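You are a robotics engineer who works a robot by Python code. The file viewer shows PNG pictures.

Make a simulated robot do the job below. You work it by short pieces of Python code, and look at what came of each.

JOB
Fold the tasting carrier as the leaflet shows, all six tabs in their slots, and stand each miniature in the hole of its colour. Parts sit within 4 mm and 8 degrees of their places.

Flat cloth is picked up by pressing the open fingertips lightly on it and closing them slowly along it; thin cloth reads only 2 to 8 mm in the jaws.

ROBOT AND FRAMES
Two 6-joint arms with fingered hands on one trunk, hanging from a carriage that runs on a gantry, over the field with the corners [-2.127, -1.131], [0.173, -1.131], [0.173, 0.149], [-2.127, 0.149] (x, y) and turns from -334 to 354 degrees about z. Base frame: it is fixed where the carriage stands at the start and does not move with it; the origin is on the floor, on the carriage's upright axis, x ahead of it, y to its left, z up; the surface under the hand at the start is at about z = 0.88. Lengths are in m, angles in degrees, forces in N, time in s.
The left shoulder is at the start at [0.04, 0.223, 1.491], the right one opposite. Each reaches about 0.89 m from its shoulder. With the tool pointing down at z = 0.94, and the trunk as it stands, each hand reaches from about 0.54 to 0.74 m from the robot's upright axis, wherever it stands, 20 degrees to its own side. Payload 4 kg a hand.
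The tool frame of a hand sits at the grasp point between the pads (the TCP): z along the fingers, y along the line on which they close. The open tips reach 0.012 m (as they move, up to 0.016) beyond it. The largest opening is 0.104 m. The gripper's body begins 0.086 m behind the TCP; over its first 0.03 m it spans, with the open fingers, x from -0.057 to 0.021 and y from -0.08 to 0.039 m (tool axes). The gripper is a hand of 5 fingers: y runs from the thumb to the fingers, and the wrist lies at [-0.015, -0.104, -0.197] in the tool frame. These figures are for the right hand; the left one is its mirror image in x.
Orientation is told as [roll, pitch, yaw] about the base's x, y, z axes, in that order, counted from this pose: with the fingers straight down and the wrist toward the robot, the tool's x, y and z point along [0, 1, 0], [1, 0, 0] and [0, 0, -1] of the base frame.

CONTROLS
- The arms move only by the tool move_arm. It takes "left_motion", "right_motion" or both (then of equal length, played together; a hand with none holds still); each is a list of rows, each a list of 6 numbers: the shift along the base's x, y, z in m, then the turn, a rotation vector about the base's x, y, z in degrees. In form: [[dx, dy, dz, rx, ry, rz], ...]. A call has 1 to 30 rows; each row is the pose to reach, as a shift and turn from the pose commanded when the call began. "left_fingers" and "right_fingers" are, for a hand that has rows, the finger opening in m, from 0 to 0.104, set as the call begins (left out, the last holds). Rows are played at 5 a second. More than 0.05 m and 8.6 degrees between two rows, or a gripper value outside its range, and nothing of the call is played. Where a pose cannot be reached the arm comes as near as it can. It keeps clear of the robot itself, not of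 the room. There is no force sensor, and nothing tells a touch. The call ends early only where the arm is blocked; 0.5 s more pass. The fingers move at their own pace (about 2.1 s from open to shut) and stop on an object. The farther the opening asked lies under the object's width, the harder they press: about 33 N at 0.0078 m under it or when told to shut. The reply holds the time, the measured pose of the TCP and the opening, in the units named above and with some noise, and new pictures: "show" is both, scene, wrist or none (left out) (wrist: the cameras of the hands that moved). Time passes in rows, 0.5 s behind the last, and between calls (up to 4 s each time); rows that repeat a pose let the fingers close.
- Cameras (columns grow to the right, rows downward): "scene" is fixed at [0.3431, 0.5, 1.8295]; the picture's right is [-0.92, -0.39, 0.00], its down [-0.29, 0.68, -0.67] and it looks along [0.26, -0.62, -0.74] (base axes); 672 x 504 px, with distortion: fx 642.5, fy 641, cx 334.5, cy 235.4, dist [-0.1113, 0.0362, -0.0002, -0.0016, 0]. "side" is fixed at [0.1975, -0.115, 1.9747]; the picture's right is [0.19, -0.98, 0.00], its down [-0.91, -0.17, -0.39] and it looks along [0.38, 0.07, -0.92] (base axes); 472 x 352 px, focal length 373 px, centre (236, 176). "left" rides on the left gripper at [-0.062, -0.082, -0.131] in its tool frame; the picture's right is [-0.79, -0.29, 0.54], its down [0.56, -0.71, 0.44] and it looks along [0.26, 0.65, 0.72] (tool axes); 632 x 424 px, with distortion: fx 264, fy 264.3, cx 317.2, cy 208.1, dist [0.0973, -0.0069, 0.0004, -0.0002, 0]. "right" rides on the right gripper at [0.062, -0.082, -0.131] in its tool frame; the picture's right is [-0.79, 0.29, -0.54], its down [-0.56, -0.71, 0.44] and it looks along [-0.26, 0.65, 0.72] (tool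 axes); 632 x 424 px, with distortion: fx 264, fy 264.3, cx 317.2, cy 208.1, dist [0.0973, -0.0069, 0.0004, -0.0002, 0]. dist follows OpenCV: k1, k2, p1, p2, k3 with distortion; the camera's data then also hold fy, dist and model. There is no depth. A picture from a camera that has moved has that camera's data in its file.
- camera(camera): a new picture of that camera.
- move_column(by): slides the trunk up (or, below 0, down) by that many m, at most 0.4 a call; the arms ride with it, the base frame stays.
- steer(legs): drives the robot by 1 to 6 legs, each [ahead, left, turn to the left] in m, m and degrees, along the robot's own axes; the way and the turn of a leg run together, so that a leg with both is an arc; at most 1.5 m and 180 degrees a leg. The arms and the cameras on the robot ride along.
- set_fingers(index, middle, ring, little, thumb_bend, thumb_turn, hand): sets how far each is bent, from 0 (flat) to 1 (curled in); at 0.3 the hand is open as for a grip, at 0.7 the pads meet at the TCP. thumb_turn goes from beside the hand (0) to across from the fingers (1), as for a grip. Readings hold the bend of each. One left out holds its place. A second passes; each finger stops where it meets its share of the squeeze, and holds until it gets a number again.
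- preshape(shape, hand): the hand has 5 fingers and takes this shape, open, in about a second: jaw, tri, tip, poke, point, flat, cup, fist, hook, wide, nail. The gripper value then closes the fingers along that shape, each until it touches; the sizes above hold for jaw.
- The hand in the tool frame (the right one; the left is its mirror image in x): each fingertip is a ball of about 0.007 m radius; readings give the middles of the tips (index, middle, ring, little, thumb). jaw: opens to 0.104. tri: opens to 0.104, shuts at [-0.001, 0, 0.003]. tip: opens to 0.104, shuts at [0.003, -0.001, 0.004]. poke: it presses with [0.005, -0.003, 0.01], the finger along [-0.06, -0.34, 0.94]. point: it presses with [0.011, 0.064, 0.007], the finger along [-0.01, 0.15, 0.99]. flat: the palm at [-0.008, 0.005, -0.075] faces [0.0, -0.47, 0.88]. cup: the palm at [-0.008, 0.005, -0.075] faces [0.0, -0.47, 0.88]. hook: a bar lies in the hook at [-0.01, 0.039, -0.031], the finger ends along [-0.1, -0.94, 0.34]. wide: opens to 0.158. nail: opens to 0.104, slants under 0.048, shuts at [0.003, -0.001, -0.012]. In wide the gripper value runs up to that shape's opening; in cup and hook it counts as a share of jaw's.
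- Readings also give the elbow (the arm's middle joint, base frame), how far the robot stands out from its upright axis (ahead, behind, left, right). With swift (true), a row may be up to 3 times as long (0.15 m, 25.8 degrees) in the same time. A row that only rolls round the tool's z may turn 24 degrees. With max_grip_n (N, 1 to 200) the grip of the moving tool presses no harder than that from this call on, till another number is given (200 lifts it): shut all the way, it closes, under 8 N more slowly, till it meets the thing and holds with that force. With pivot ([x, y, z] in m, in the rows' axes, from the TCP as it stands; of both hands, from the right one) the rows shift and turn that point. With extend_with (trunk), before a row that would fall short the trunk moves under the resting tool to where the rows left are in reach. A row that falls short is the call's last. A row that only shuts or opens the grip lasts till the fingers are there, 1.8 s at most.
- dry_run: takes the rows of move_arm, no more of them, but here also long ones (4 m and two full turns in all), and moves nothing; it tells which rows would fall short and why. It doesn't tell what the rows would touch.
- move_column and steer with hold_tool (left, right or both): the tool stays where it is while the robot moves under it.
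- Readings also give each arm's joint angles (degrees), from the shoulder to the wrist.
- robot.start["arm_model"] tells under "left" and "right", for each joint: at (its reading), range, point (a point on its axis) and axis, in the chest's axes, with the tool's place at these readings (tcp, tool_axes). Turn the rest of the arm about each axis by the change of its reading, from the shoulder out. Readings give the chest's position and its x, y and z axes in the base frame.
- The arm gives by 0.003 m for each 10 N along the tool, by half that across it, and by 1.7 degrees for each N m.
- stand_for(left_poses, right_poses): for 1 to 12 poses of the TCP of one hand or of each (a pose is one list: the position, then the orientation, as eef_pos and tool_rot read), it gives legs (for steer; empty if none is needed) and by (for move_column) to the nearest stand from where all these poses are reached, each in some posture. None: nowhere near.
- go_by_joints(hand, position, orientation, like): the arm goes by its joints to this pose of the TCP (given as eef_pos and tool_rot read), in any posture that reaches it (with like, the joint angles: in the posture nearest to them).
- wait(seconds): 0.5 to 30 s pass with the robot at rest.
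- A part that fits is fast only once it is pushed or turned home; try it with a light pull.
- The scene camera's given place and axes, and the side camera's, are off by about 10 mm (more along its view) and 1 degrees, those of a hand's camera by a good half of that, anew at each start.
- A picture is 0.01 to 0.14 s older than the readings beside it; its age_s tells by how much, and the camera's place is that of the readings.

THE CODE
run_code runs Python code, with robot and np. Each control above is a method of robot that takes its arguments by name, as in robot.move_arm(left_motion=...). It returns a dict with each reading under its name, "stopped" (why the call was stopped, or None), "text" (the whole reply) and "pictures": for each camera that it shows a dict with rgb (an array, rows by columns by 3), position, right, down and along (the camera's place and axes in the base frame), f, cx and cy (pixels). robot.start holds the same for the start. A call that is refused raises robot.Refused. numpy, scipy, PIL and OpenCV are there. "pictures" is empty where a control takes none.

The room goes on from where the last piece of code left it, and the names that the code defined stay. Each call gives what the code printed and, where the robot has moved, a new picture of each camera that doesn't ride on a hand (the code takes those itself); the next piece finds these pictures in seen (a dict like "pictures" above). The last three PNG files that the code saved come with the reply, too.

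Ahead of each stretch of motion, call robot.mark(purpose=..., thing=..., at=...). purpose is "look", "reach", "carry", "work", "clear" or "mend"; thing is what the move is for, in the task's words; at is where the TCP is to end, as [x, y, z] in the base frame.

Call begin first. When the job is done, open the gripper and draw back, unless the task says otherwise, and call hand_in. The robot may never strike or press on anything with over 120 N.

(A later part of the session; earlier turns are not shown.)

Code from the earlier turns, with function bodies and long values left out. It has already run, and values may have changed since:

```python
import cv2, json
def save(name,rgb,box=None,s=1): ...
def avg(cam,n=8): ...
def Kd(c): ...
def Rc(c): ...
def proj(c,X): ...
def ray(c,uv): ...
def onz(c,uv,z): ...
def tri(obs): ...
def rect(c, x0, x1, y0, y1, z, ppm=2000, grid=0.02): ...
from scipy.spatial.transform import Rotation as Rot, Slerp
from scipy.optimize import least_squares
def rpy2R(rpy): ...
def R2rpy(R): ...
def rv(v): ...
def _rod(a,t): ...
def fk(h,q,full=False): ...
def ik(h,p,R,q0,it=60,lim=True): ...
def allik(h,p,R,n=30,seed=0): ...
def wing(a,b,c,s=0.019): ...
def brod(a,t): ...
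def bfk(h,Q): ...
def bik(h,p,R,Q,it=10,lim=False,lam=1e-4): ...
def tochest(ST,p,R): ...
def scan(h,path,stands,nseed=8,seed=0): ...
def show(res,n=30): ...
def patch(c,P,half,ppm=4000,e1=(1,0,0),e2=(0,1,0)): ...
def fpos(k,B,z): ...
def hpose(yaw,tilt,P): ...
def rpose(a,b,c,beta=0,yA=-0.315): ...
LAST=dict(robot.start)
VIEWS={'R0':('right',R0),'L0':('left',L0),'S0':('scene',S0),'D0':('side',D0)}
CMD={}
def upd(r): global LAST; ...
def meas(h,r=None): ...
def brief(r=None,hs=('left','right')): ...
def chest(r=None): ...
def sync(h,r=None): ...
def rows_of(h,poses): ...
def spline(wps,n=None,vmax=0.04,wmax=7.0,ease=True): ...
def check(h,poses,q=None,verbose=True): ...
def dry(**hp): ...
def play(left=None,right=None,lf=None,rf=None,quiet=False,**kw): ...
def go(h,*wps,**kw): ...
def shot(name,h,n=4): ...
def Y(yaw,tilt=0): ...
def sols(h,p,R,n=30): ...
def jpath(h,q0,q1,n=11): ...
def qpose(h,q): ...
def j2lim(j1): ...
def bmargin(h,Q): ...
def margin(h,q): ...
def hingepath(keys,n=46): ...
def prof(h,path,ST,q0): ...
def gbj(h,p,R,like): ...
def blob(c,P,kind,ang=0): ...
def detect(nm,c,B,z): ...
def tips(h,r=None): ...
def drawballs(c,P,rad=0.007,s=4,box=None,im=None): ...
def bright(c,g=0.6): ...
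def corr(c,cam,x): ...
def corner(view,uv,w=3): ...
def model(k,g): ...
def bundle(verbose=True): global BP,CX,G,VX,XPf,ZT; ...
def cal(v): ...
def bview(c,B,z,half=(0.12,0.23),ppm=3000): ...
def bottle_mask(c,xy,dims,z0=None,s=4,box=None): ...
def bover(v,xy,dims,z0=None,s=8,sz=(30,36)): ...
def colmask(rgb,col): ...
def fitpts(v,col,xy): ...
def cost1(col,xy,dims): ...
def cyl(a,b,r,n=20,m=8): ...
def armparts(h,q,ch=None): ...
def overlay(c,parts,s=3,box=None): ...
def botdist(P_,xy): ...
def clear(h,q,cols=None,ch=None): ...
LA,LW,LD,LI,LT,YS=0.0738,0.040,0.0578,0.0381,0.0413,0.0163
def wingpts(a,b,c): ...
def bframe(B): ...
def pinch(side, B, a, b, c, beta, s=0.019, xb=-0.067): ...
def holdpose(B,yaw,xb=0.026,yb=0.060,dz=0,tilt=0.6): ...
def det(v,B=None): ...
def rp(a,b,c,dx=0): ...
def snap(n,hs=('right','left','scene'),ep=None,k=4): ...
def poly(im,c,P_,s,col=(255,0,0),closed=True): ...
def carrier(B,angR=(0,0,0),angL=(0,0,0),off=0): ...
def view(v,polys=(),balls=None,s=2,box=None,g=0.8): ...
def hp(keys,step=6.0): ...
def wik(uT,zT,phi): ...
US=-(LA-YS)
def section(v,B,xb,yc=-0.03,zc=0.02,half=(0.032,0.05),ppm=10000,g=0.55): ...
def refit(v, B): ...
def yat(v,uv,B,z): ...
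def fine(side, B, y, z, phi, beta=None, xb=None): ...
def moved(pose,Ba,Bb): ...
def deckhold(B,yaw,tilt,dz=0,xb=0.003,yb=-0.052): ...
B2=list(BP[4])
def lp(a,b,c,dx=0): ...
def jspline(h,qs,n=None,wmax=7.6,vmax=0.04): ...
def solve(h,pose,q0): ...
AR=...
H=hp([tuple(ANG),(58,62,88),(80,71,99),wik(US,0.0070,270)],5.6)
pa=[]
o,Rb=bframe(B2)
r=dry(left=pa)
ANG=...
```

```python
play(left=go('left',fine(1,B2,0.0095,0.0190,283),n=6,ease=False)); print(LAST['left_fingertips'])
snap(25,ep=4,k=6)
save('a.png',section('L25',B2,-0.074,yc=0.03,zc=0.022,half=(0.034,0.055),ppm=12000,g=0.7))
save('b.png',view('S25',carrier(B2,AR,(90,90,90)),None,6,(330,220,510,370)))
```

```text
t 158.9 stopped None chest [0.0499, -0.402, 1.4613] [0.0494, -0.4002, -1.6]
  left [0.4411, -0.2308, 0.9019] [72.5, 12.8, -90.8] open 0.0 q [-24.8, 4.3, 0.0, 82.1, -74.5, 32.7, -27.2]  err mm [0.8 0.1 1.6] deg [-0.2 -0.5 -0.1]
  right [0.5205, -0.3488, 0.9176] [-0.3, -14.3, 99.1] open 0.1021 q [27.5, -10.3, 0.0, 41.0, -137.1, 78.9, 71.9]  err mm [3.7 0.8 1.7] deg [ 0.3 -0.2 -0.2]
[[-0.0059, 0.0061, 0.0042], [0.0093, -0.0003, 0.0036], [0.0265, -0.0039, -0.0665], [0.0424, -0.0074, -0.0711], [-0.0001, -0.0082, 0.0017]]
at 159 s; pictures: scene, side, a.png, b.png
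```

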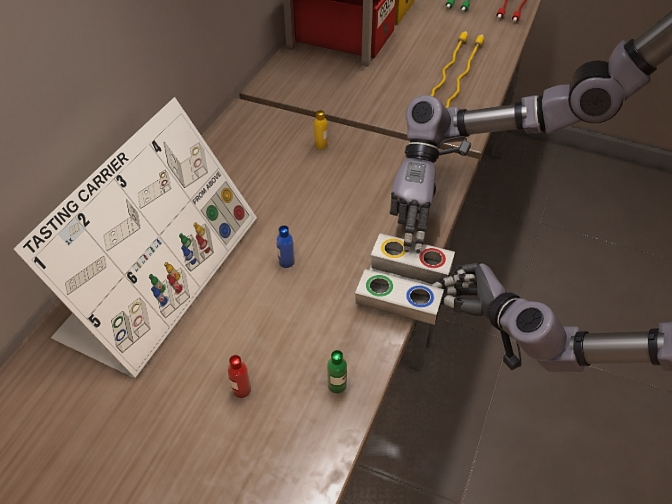

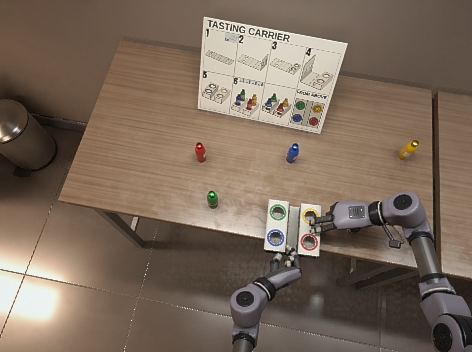

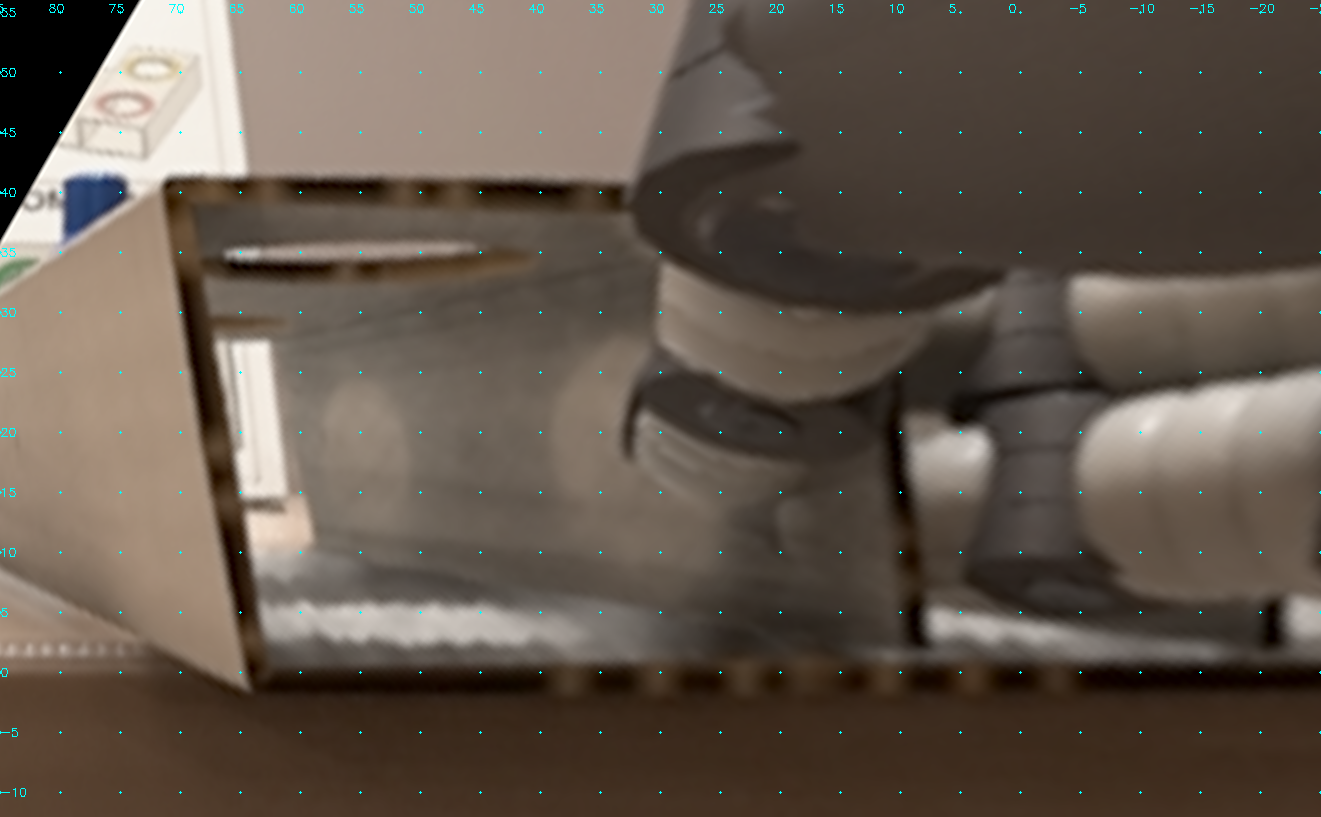

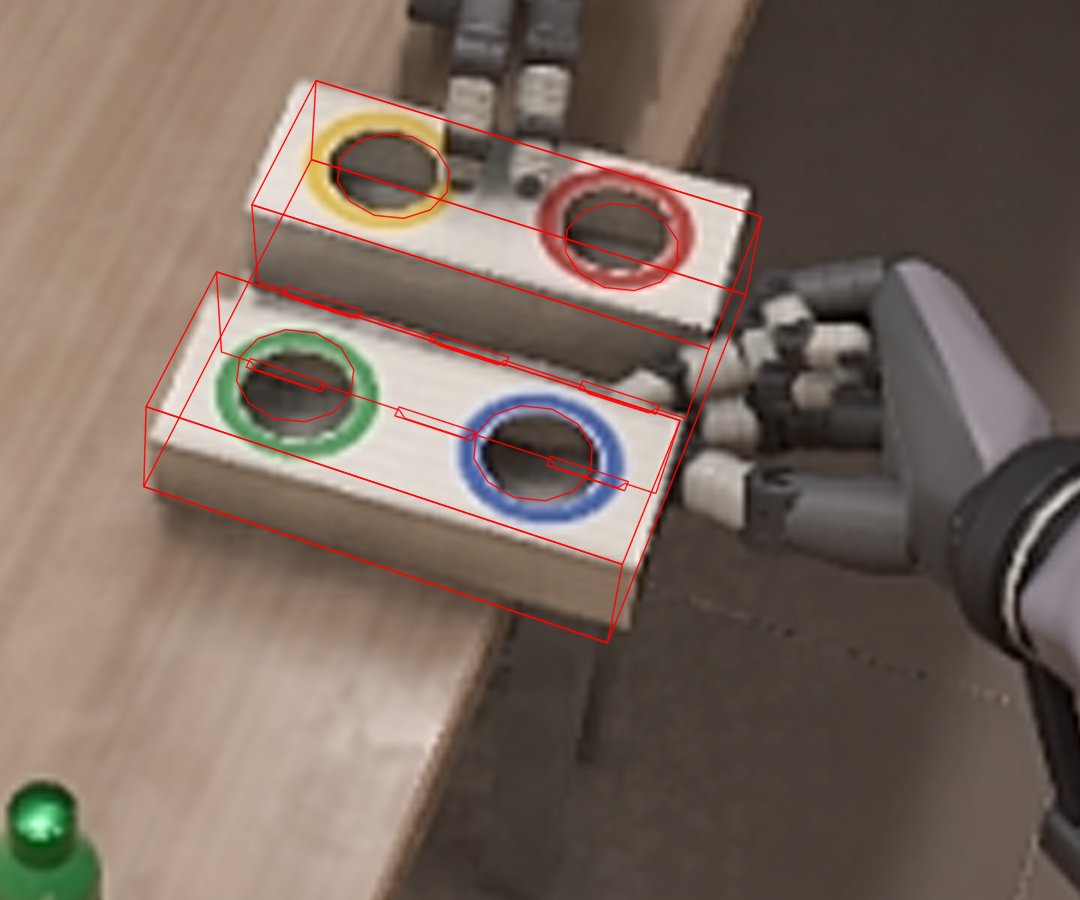

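```python
save('a.png',view('R25',[],None,9,(230,90,350,190),0.6))
save('b.png',view('L25',[],None,6,(230,150,430,340),0.6))
save('c.png',np.hstack([view('S25',[],None,12,(425,255,485,325),0.8),view('S14',[],None,12,(420,245,480,315),0.8)]))
```

```text
at 159 s; pictures: a.png, b.png, c.png
```

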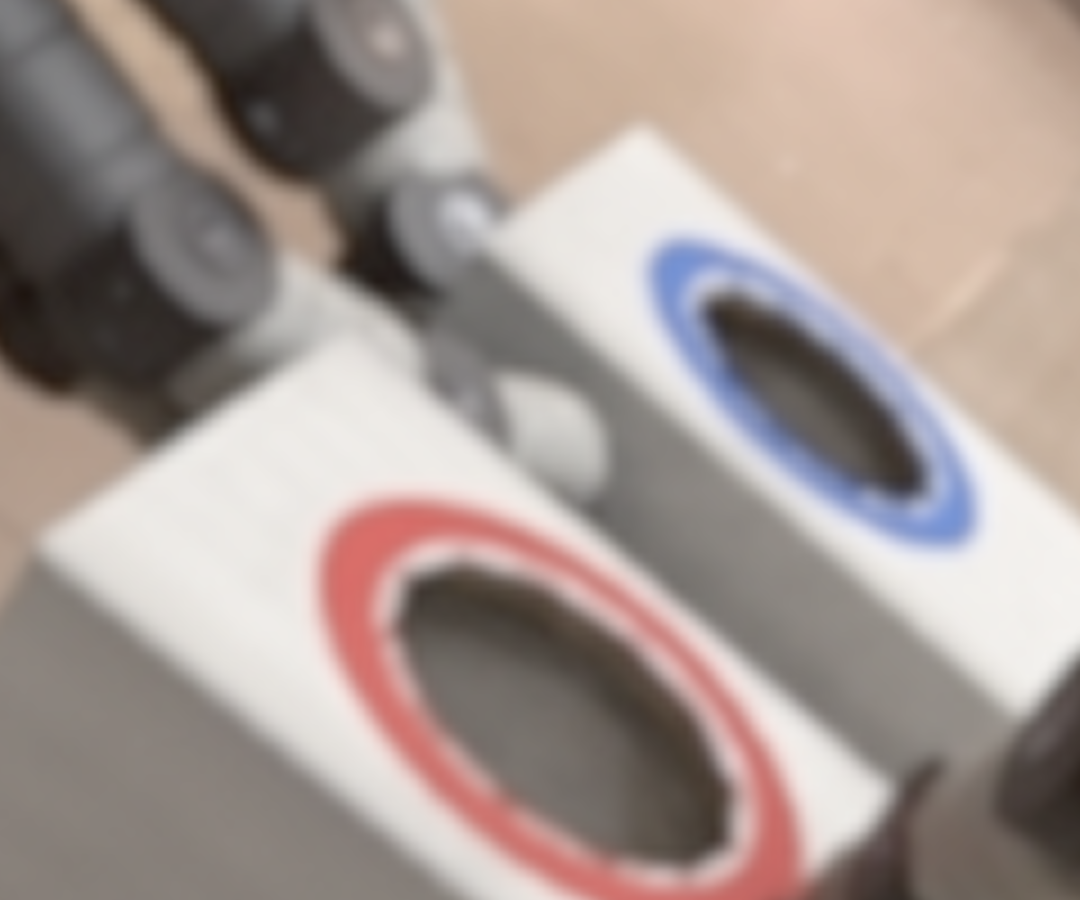

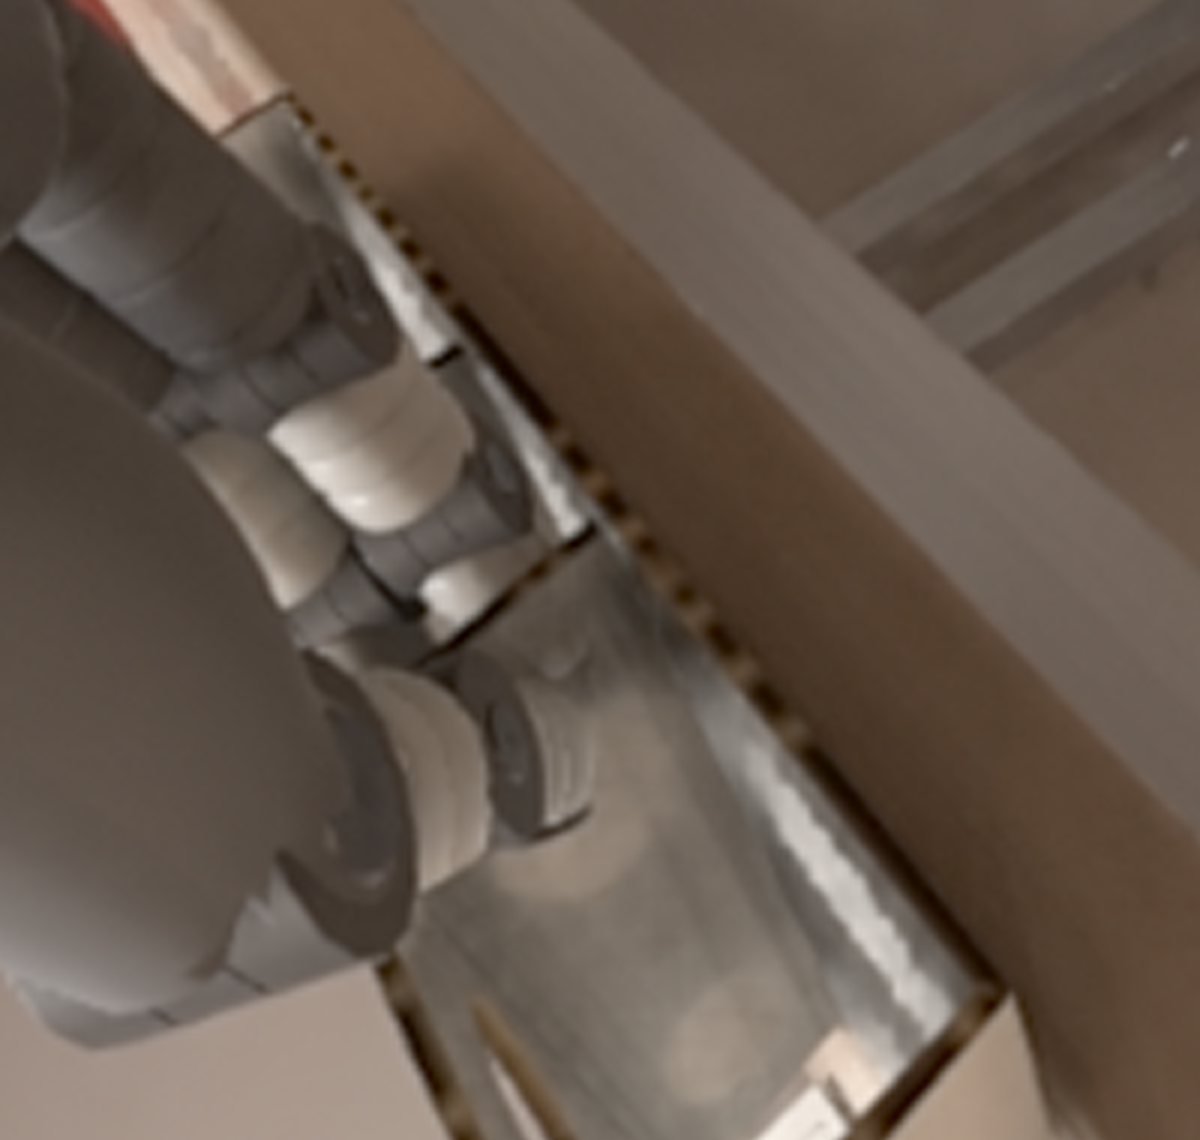

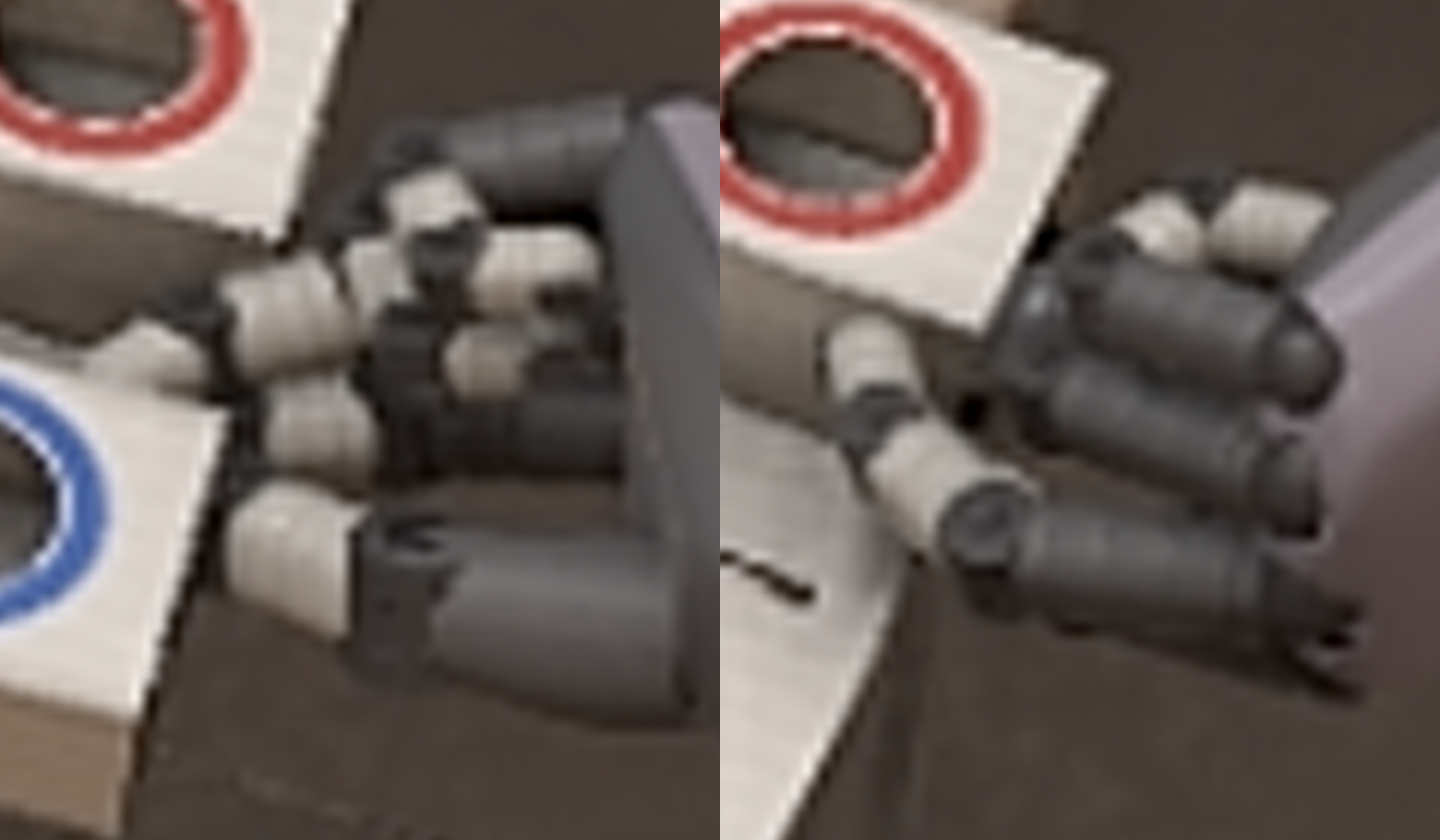

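```python
TH=0.0025
RING={'yellow':(-1,1),'red':(-1,-1),'green':(1,1),'blue':(1,-1)}
def closed(a,tipu=None,tipz=-0.0012):
    # hinge angles of a shut tube for a given wall angle a
    Bp=LW*np.exp(1j*np.radians(a)); T=complex(US if tipu is None else tipu,tipz); d=T-Bp; r=abs(d)
    al=np.arccos(np.clip((LD**2+r*r-LT**2)/(2*LD*r),-1,1)); th=np.angle(d)%(2*np.pi)-al; Cp=Bp+LD*np.exp(1j*th)
    ph=np.degrees(np.angle(T-Cp))%360; th=np.degrees(th); return a,th-a,ph-th
def cpt(B,sd,an,x,which,off=0.0,s=0):
    o,Rb=bframe(B); Bp,Cp,d=wingpts(*an); e=(Cp-Bp)/LD
    z={'A':0j,'B':Bp,'C':Cp,'H':(Bp+Cp)/2+s*e-1j*e*off,'I':Cp+s*d,'W':Bp*s/LW}[which]
    return o+Rb@np.array([x,sd*(LA+z.real),z.imag])
def ringpts(c,B,sd,an,col,rr):
    # boundary points of the printed ring (outer edge), by radial search in the deck plane
    sx=RING[col][1]; t=np.linspace(0,2*np.pi,48,endpoint=False); rs=np.arange(0.0205,0.0335,0.0002); out=[]
    o,Rb=bframe(B); H0=cpt(B,sd,an,sx*G[0],'H',TH/2); e1=Rb[:,0]; e2=(cpt(B,sd,an,0,'C')-cpt(B,sd,an,0,'B'))/LD
    rgb=np.asarray(c['rgb'],np.float32); ch={'red':1,'green':0,'blue':0,'yellow':2}[col]
    for a in t:
        X=H0+rs[:,None]*(np.cos(a)*e1+np.sin(a)*e2); uv=proj(c,X).astype(np.float32)
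        if ((X[0]-c['position'])@Rc(c)[2])<0.02 or uv.min()<1 or uv[:,0].max()>rgb.shape[1]-2 or uv[:,1].max()>rgb.shape[0]-2: continue
        v=cv2.remap(rgb,uv[:,:1],uv[:,1:],cv2.INTER_LINEAR)[:,0]; f=colmask(v,col); g=v[:,ch]
        if f.max()<0.35: continue
        i0=np.argmin(g+300*(f<0.3)); 
        if i0>len(g)-8: continue
        hi=g[i0:min(i0+30,len(g))].max(); 
        if hi-g[i0]<35 or hi<110: continue
        i=i0+np.argmax(g[i0:]>(hi+g[i0])/2); out.append(uv[i-1]+(uv[i]-uv[i-1])*((hi+g[i0])/2-g[i-1])/max(g[i]-g[i-1],1e-3))
    return np.array(out)
def fitc(views,B,aR,aL,extra=(),verbose=True,cols=RING,fixa=False):
    x=np.r_[B,aR,aL,0.0262]
    for it in range(4):
        obs=[(cal(v),col,ringpts(cal(v),x[:3],RING[col][0],closed(x[3] if RING[col][0]<0 else x[4]),col,x[5]),v) for v in views for col in cols]
        obs=[o_ for o_ in obs if len(o_[2])>8]
        def f(y,rep=False):
            r=[]
            for c,col,uv,v in obs:
                sd,sx=RING[col]; an=closed(y[3] if sd<0 else y[4]); H0=cpt(y[:3],sd,an,sx*G[0],'H',TH/2)
                e2=(cpt(y[:3],sd,an,0,'C')-cpt(y[:3],sd,an,0,'B'))/LD; n=np.cross(bframe(y[:3])[1][:,0],e2)
                d=ray(c,uv); X=c['position']+d*(((H0-c['position'])@n)/(d@n))[:,None]
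                r+=list((np.linalg.norm(X-H0,axis=1)-y[5])/0.001/np.sqrt(len(uv))*2)
                if rep:
                    A_=np.c_[2*X[:,0],2*X[:,1],np.ones(len(X))]; cc=np.linalg.lstsq(A_,X[:,0]**2+X[:,1]**2,rcond=None)[0]; print('  ',v,col,len(uv),'centre',cc[:2].round(4),'res mm',((cc[:2]-H0[:2])*1000).round(1))
            for e in extra: r+=list(np.atleast_1d(e(y)))
            r+=[(y[3]-aR)/(0.01 if fixa else 5),(y[4]-aL)/(0.01 if fixa else 5)]
            return np.array(r)
        s=least_squares(f,x,x_scale=[.001,.001,1,1,1,.001],loss='soft_l1',f_scale=0.5); x=s.x
    if verbose: f(x,True); print('fit',x,'R',np.round(closed(x[3]),1),'L',np.round(closed(x[4]),1))
    return x
VIEWS['D25']=('side',avg('side',6))
def ptobs(v,uv,fn,sig=1.0): return lambda y:(proj(cal(v),fn(y))[0]-np.array(uv))/sig
L=lambda u:np.array(u)/6+[230,150]-.5
ex=[ptobs('L25',L((998,992)),lambda y:cpt(y[:3],1,closed(y[4]),-0.075,'A')),
    ptobs('L25',L((296,100)),lambda y:cpt(y[:3],-1,closed(y[3]),-0.075,'A')),
    ptobs('L25',L((592,531)),lambda y:cpt(y[:3],1,closed(y[4]),-0.072,'I',s=LI)),
    ptobs('L25',L((460,353)),lambda y:cpt(y[:3],-1,closed(y[3]),-0.072,'I',s=LI))]
xc=fitc(['S25','D25','R25'],[0.506,-0.245,3.5],90,82,ex); print([e(xc).round(1) for e in ex])
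B3=list(xc[:3])
# middle finger joints from the right camera
pT,RT=meas('left'); c=cal('R25'); o,Rb=bframe(B3)
for uv in ((465,385),(205,245)):
    d=ray(c,np.array(uv)/9+[230,90]-.5)[0]; n=RT[:,0]; X=c['position']+d*((pT+0.019*n-c['position'])@n)/(d@n); print('joint tool',RT.T@(X-pT),'blank',Rb.T@(X-0.009*n-o))
print((tips('left')-o)@Rb)
save('a.png',view('S25',carrier(B3,closed(xc[3]),closed(xc[4])),None,6,(330,220,510,370)))
```

```text
S25 yellow 41 centre [ 0.5456 -0.2852] res mm [-0.2  0.2]
   S25 red 45 centre [ 0.4701 -0.2894] res mm [0.1 0.5]
   S25 green 48 centre [ 0.5404 -0.1899] res mm [0.3 0.2]
   S25 blue 48 centre [ 0.4647 -0.1942] res mm [0.4 0.5]
   D25 yellow 17 centre [ 0.5454 -0.2853] res mm [-0.4  0.1]
   D25 red 46 centre [ 0.4696 -0.29  ] res mm [-0.4 -0. ]
   D25 green 48 centre [ 0.54   -0.1904] res mm [-0.  -0.2]
   D25 blue 48 centre [ 0.4643 -0.1947] res mm [0. 0.]
   R25 red 42 centre [ 0.4695 -0.2917] res mm [-0.5 -1.7]
   R25 green 14 centre [ 0.5316 -0.19  ] res mm [-8.4  0.1]
   R25 blue 47 centre [ 0.464 -0.196] res mm [-0.2 -1.3]
fit [ 0.5053 -0.2445  3.4397 92.3205 79.6028  0.0245] R [92.3 87.6 92.8] L [ 79.6 100.2  80.5]
[array([-0.1, -0.3]), array([-2.7, -1. ]), array([ 1.2, -0.2]), array([-0.6, -0.9])]
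joint tool [ 0.019   0.0156 -0.0069] blank [-0.0681 -0.      0.0284]
joint tool [ 0.019   0.0343 -0.0292] blank [-0.0908 -0.018   0.0308]
[[-0.0614  0.0129  0.0125]
 [-0.0572  0.0156  0.0282]
 [-0.119   0.0154  0.0656]
 [-0.1187  0.0151  0.0825]
 [-0.0611  0.0255  0.0218]]
at 159 s; pictures: a.png
```

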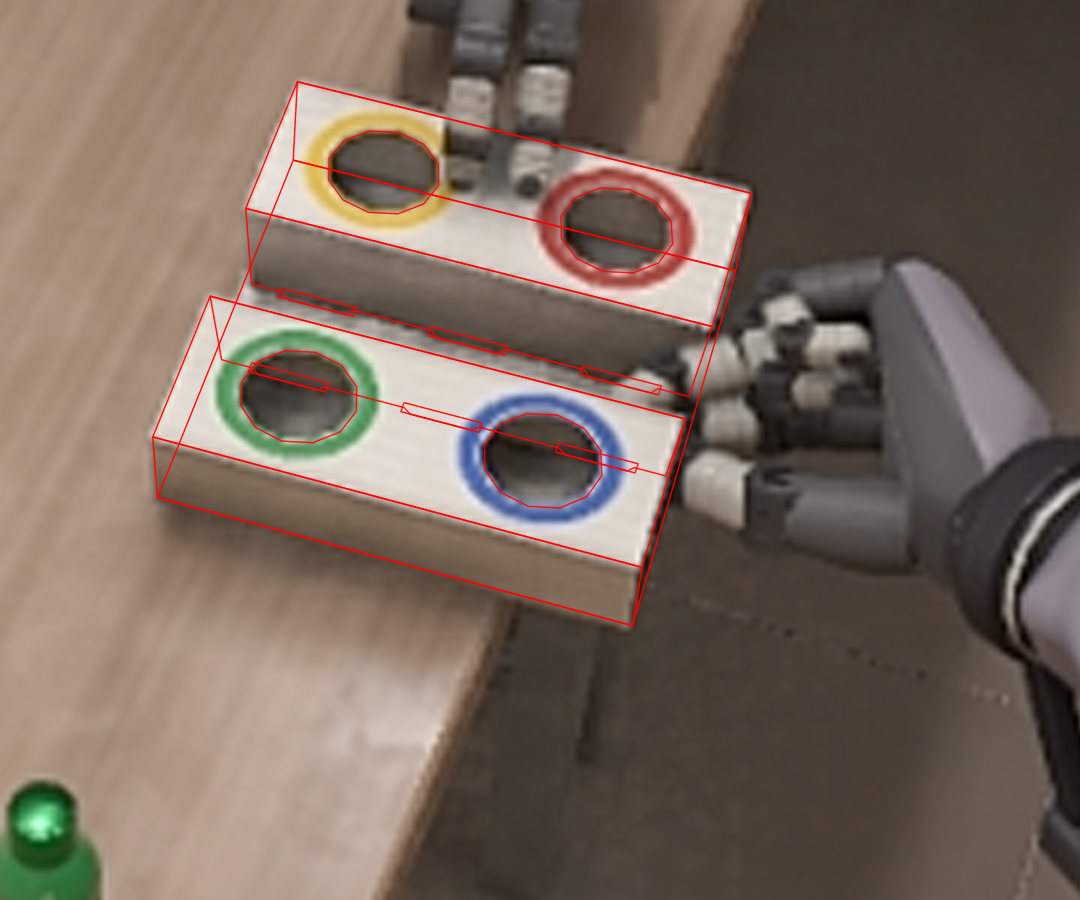

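```python
o,Rb=bframe(B3); p0,R0_=CMD['left']
pe=(p0+Rb@np.array([-0.05,0.006,0.012]),R0_)
robot.mark(purpose='clear',thing='left wing of the tasting carrier',at=pe[0].tolist())
r=upd(robot.set_fingers(thumb_bend=0.6,hand='left')); print(r['left_fingertips'],r['left_bend'])
play(left=go('left',(p0+Rb@np.array([-0.018,0.001,0.002]),R0_),pe,vmax=0.014))
snap(26,ep=4,k=6); VIEWS['D26']=('side',avg('side',6))
save('a.png',section('L26',B3,-0.075,yc=0.0,zc=0.02,half=(0.03,0.085),ppm=8000,g=0.7))
save('b.png',view('L26',[],None,3,(150,80,550,400),0.7))
xc=fitc(['S26','D26'],B3,92.3,82,[lambda y:(y[3]-92.3)/0.3])
```

```text
[[-0.0062, 0.0081, 0.0051], [0.0094, 0.0004, 0.0039], [0.0265, -0.0039, -0.0665], [0.0424, -0.0074, -0.0711], [-0.0015, -0.0101, 0.0004]] [0.67, 0.71, 1.0, 1.0, 0.65, 1.0]
t 161.9 stopped None chest [0.0498, -0.4023, 1.4613] [0.0494, -0.4002, -1.6]
  left [0.3909, -0.2274, 0.913] [72.3, 12.7, -90.8] open 0.0117 q [-33.0, 4.4, 0.0, 88.5, -71.4, 32.6, -30.5]  err mm [0.9 0.5 0.7] deg [-0.3 -0.3 -0.1]
  right [0.5198, -0.3498, 0.9181] [-0.1, -14.2, 99.1] open 0.1031 q [27.6, -10.3, 0.0, 40.9, -137.3, 79.0, 71.9]  err mm [ 3.  -0.2  2.2] deg [ 0.2 -0.1 -0.1]
   S26 yellow 41 centre [ 0.5471 -0.2843] res mm [-0.   0.1]
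   S26 red 45 centre [ 0.4714 -0.2871] res mm [0.1 0.3]
   S26 green 48 centre [ 0.5436 -0.189 ] res mm [0.2 0.2]
   S26 blue 48 centre [ 0.4677 -0.1919] res mm [0.2 0.3]
   D26 yellow 17 centre [ 0.5469 -0.2846] res mm [-0.2 -0.2]
   D26 red 47 centre [ 0.4711 -0.2877] res mm [-0.1 -0.4]
   D26 green 48 centre [ 0.5432 -0.1894] res mm [-0.2 -0.2]
   D26 blue 48 centre [ 0.4674 -0.1925] res mm [-0.1 -0.3]
fit [ 0.5075 -0.2426  2.2249 92.3036 79.8108  0.0246] R [92.3 87.6 92.7] L [ 79.8 100.   80.7]
at 162 s; pictures: scene, side, a.png, b.png
```

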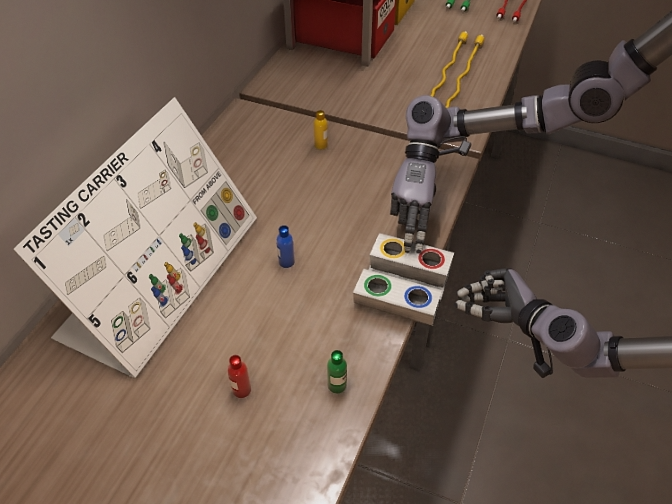

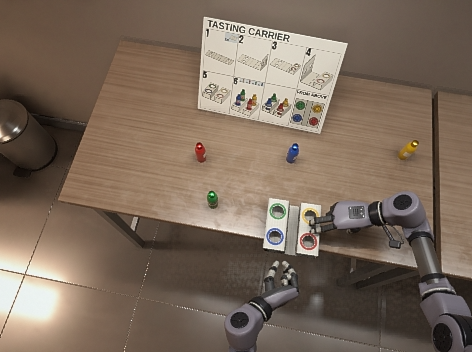

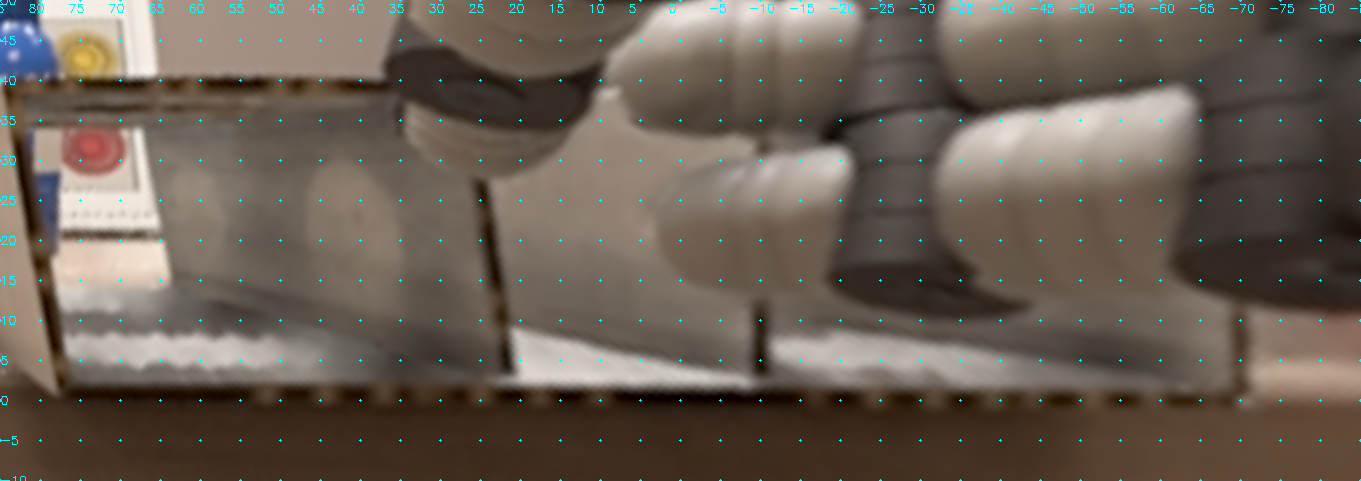

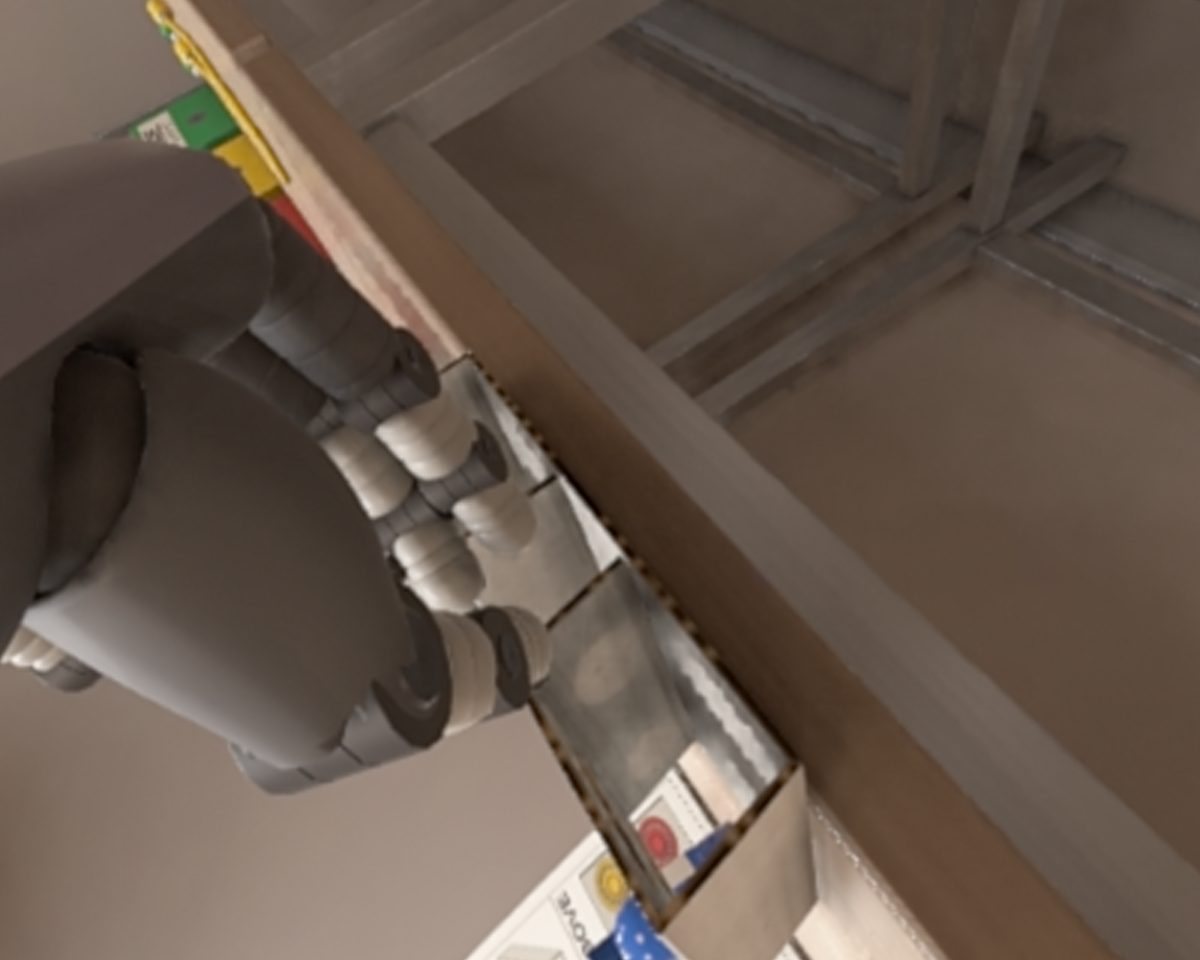

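```python
B4=list(xc[:3]); o,Rb=bframe(B4)
def sqpose(dy=0,dz=0,yaw=-65,tilt=18,xb=0.002,yb=0.0525):
    R=Y(yaw+B4[2],tilt); return o+Rb@np.array([xb,yb+dy,0.0405+0.0078+dz])-R@np.array([0.001,0.023,0.004]),R
qL=np.array(LAST['left_joint angles'])
s=sols('left',*sqpose()); print([q.round(0) for q in s]); qs=[q for q in s if q[5]>0][0]
print(clear('left',qs),margin('left',qs))
q1=solve('left',sqpose(0.004,0.012),qs); q2=solve('left',sqpose(0.008,0.055,xb=-0.03),qs)
qv=(qL+q2)/2; qv[3]+=8
pL=jspline('left',[qL,qv,q2,q1]); print(len(pL))
ft=np.array([[-0.008,0.023,0.004],[0.010,0.023,0.004],[0,-0.023,0.0035]])
for p,R in pL: F=p+ft@R.T; print(p.round(3),F[np.argmin(F[:,2])].round(3))
Q=check('left',pL); print(min(clear('left',q)[0] for q in Q))
r=dry(left=pL+[sqpose(0,-0.003),sqpose(-0.012,-0.003)])
```

```text
[array([ -2.,  22.,   0.,  95.,  72., -67., -69.]), array([  0.,  25.,   0.,  70., -95.,  64.,  87.])]
[(83, 'j7', 'green'), (92, 'j6', 'green'), (130, 'fore', 'green')] [66.326  35.8057 68.2999 69.0981 51.4719 85.4878]
16
[ 0.4   -0.229  0.923] [ 0.401 -0.25   0.911]
[ 0.417 -0.232  0.944] [ 0.417 -0.254  0.933]
[ 0.433 -0.236  0.964] [ 0.433 -0.259  0.956]
[ 0.445 -0.239  0.98 ] [ 0.443 -0.263  0.974]
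[ 0.452 -0.24   0.991] [ 0.457 -0.218  0.984]
[ 0.457 -0.239  0.998] [ 0.461 -0.218  0.989]
[ 0.459 -0.236  1.   ] [ 0.462 -0.215  0.99 ]
[ 0.457 -0.23   0.999] [ 0.459 -0.21   0.988]
[ 0.454 -0.223  0.997] [ 0.454 -0.203  0.985]
[ 0.451 -0.215  0.994] [ 0.449 -0.196  0.982]
[ 0.448 -0.206  0.991] [ 0.444 -0.186  0.979]
[ 0.447 -0.194  0.988] [ 0.441 -0.175  0.976]
[ 0.45  -0.18   0.985] [ 0.442 -0.161  0.974]
[ 0.472 -0.16   0.975] [ 0.462 -0.142  0.965]
[ 0.488 -0.162  0.951] [ 0.479 -0.143  0.94 ]
[ 0.496 -0.166  0.938] [ 0.486 -0.148  0.928]
left n 16 min margin [34. 16. 49. 70. 51. 76.] max step 12.2 err 0.0 end [ -0.  26.   0.  72. -94.  64.  88.]
(87, 'j7', 'green')
dry: every row is in reach
left fingertips at the last pose, as now bent (base frame): [[0.495, -0.19, 0.922], [0.507, -0.178, 0.92], [0.51, -0.148, 0.985], [0.522, -0.137, 0.989], [0.49, -0.165, 0.916]]
at 162 s; pictures: scene, side
```

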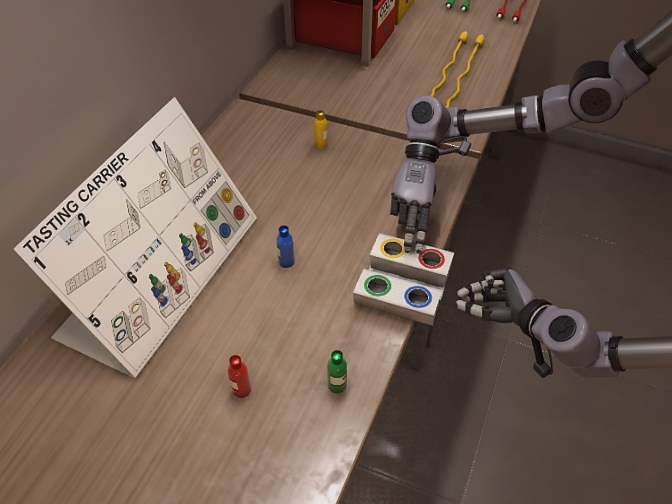

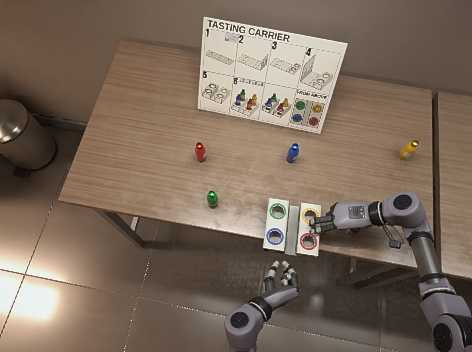

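```python
end=sqpose(0.004,0.012); sl=Slerp([0,1],Rot.from_matrix([CMD['left'][1],end[1]]))
wp=[(np.array([0.397,-0.218,0.945]),sl(0.25).as_matrix()),(np.array([0.435,-0.19,0.975]),sl(0.6).as_matrix()),(np.array([0.485,-0.167,0.965]),sl(0.92).as_matrix()),end]
pL=go('left',*wp); Q=check('left',pL); print([round(float((p+ft@R.T)[:,2].min()),3) for p,R in pL]); r=dry(left=pL)
if 'short' not in r['text']:
    robot.mark(purpose='mend',thing='left tube of the tasting carrier',at=sqpose(-0.009)[0].tolist())
    play(left=pL,lf=0.03); print(LAST['left_fingertips']); print((tips('left')-o)@Rb)
    snap(27,ep=4)
    save('a.png',view('L27',carrier(B4,closed(92),closed(80)),tips('left'),2))
    save('b.png',view('R27',carrier(B4,closed(92),closed(80)),None,4,(180,40,460,260)))
```

```text
left n 14 min margin [32. 16. 40. 62. 51. 82.] max step 17.3 err 0.0 end [ -0.  26.   0.  72. -94.  64.  88.]
[0.904, 0.914, 0.926, 0.936, 0.947, 0.957, 0.966, 0.968, 0.967, 0.965, 0.961, 0.956, 0.942, 0.928]
dry: every row is in reach
left fingertips at the last pose, as now bent (base frame): [[0.494, -0.174, 0.937], [0.506, -0.162, 0.935], [0.509, -0.132, 1.0], [0.521, -0.121, 1.004], [0.489, -0.149, 0.931]]
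t 165.9 stopped None chest [0.0498, -0.4023, 1.4613] [0.0494, -0.4002, -1.6]
  left [0.4951, -0.1664, 0.9401] [0.2, -18.0, -62.6] open 0.0291 q [-0.5, 26.4, 0.0, 73.1, -94.3, 63.5, 88.8]  err mm [-0.7 -0.4  1.8] deg [ 0.1 -0.2  0.2]
  right [0.5196, -0.3497, 0.9183] [-0.3, -14.3, 99.1] open 0.1013 q [27.5, -10.3, 0.0, 40.9, -137.2, 79.0, 71.8]  err mm [ 2.8 -0.1  2.4] deg [ 0.3 -0.2 -0.2]
[[-0.0072, 0.0215, 0.0037], [0.0099, 0.0219, 0.0044], [0.0257, -0.0075, -0.0555], [0.0419, -0.0101, -0.0619], [-0.0003, -0.0227, 0.0033]]
[[-0.0067  0.054   0.0619]
 [ 0.009   0.0608  0.0614]
 [ 0.0033  0.1095  0.1093]
 [ 0.0161  0.1204  0.1147]
 [-0.0184  0.0951  0.0486]]
at 166 s; pictures: scene, side, a.png, b.png
```

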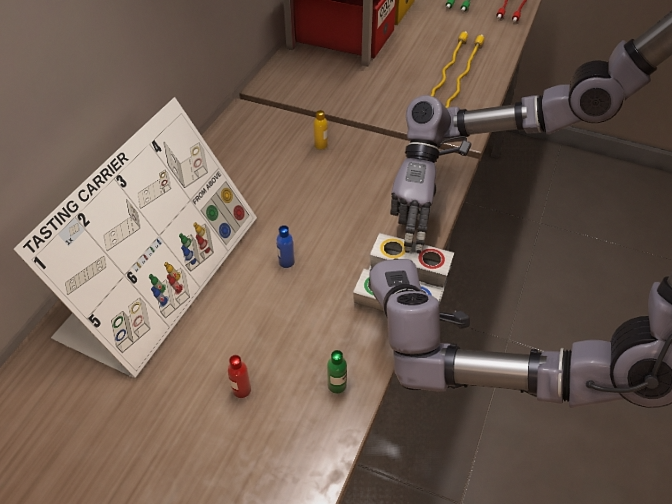

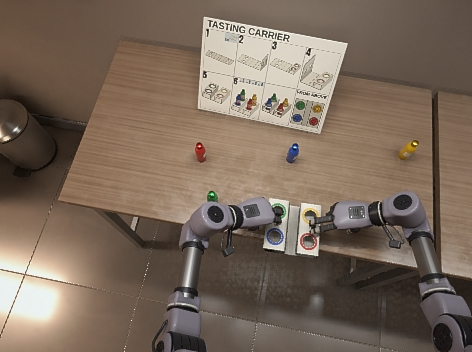

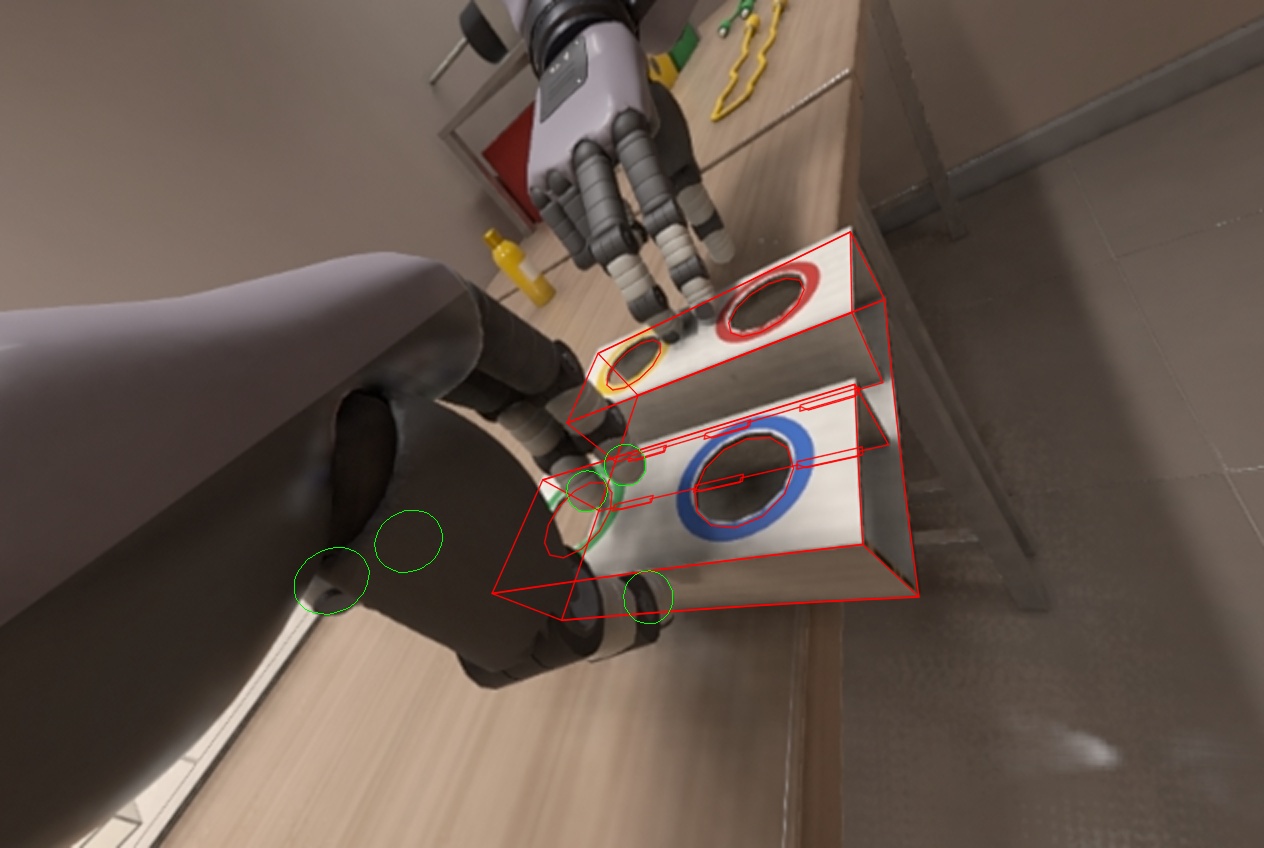

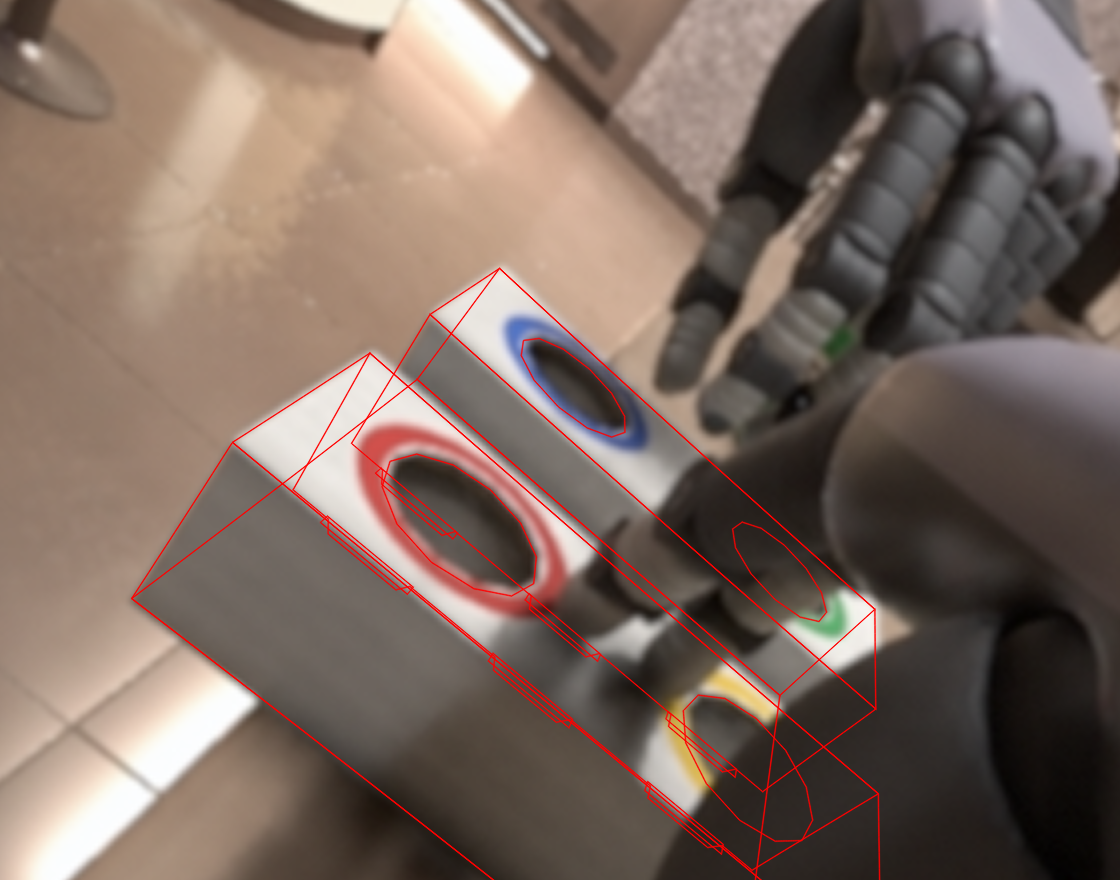

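```python
pr=(CMD['right'][0]+np.array([0.001,0,-0.0012]),CMD['right'][1])
a_=sqpose(0.001,-0.0035); b_=sqpose(-0.009,-0.0032)
pL=go('left',a_,n=4)+spline([a_,b_],n=6,ease=False)
play(left=pL,right=go('right',pr,n=3)); print((tips('left')-o)@Rb)
snap(28,ep=4); VIEWS['D28']=('side',avg('side',6))
xc=fitc(['S28','D28','L28'],B4,92,88,[lambda y:(y[3]-92)/0.5])
save('a.png',view('L28',carrier(xc[:3],closed(xc[3]),closed(xc[4])),None,5,(260,100,500,330)))
```

```text
t 168.5 stopped None chest [0.0499, -0.4019, 1.4614] [0.0494, -0.4002, -1.6]
  left [0.498, -0.176, 0.9274] [0.5, -18.1, -62.6] open 0.0304 q [0.3, 24.1, 0.0, 70.8, -95.6, 62.8, 86.8]  err mm [1.7 3.  4.3] deg [ 0.1 -0.5  0.3]
  right [0.5187, -0.3488, 0.9176] [-0.1, -14.6, 99.5] open 0.1013 q [28.0, -10.2, 0.0, 40.0, -136.7, 78.9, 71.2]  err mm [0.9 0.8 2.9] deg [0.6 0.  0.3]
[[-0.0042  0.0443  0.0492]
 [ 0.0129  0.0499  0.0497]
 [ 0.0055  0.0998  0.0967]
 [ 0.0182  0.1107  0.1021]
 [-0.0153  0.0879  0.0353]]
   S28 yellow 40 centre [ 0.5467 -0.2849] res mm [-0.5  0.2]
   S28 red 42 centre [ 0.4713 -0.2873] res mm [-0.   0.8]
   S28 green 17 centre [ 0.5442 -0.1889] res mm [0.7 1. ]
   S28 blue 23 centre [ 0.4706 -0.1931] res mm [ 3.  -0.3]
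   D28 yellow 18 centre [ 0.5466 -0.285 ] res mm [-0.6  0.1]
   D28 red 44 centre [ 0.4709 -0.2879] res mm [-0.4  0.2]
   D28 green 18 centre [ 0.5432 -0.1895] res mm [-0.2  0.4]
   D28 blue 32 centre [ 0.4671 -0.1928] res mm [-0.5  0. ]
   L28 yellow 22 centre [ 0.5471 -0.2865] res mm [-0.2 -1.3]
   L28 red 42 centre [ 0.4714 -0.2891] res mm [ 0. -1.]
   L28 blue 30 centre [ 0.4677 -0.1943] res mm [ 0.1 -1.4]
fit [ 0.5076 -0.2431  2.2697 91.8933 80.1575  0.0247] R [91.9 88.  92.3] L [80.2 99.7 81.1]
at 168 s; pictures: scene, side, a.png
```

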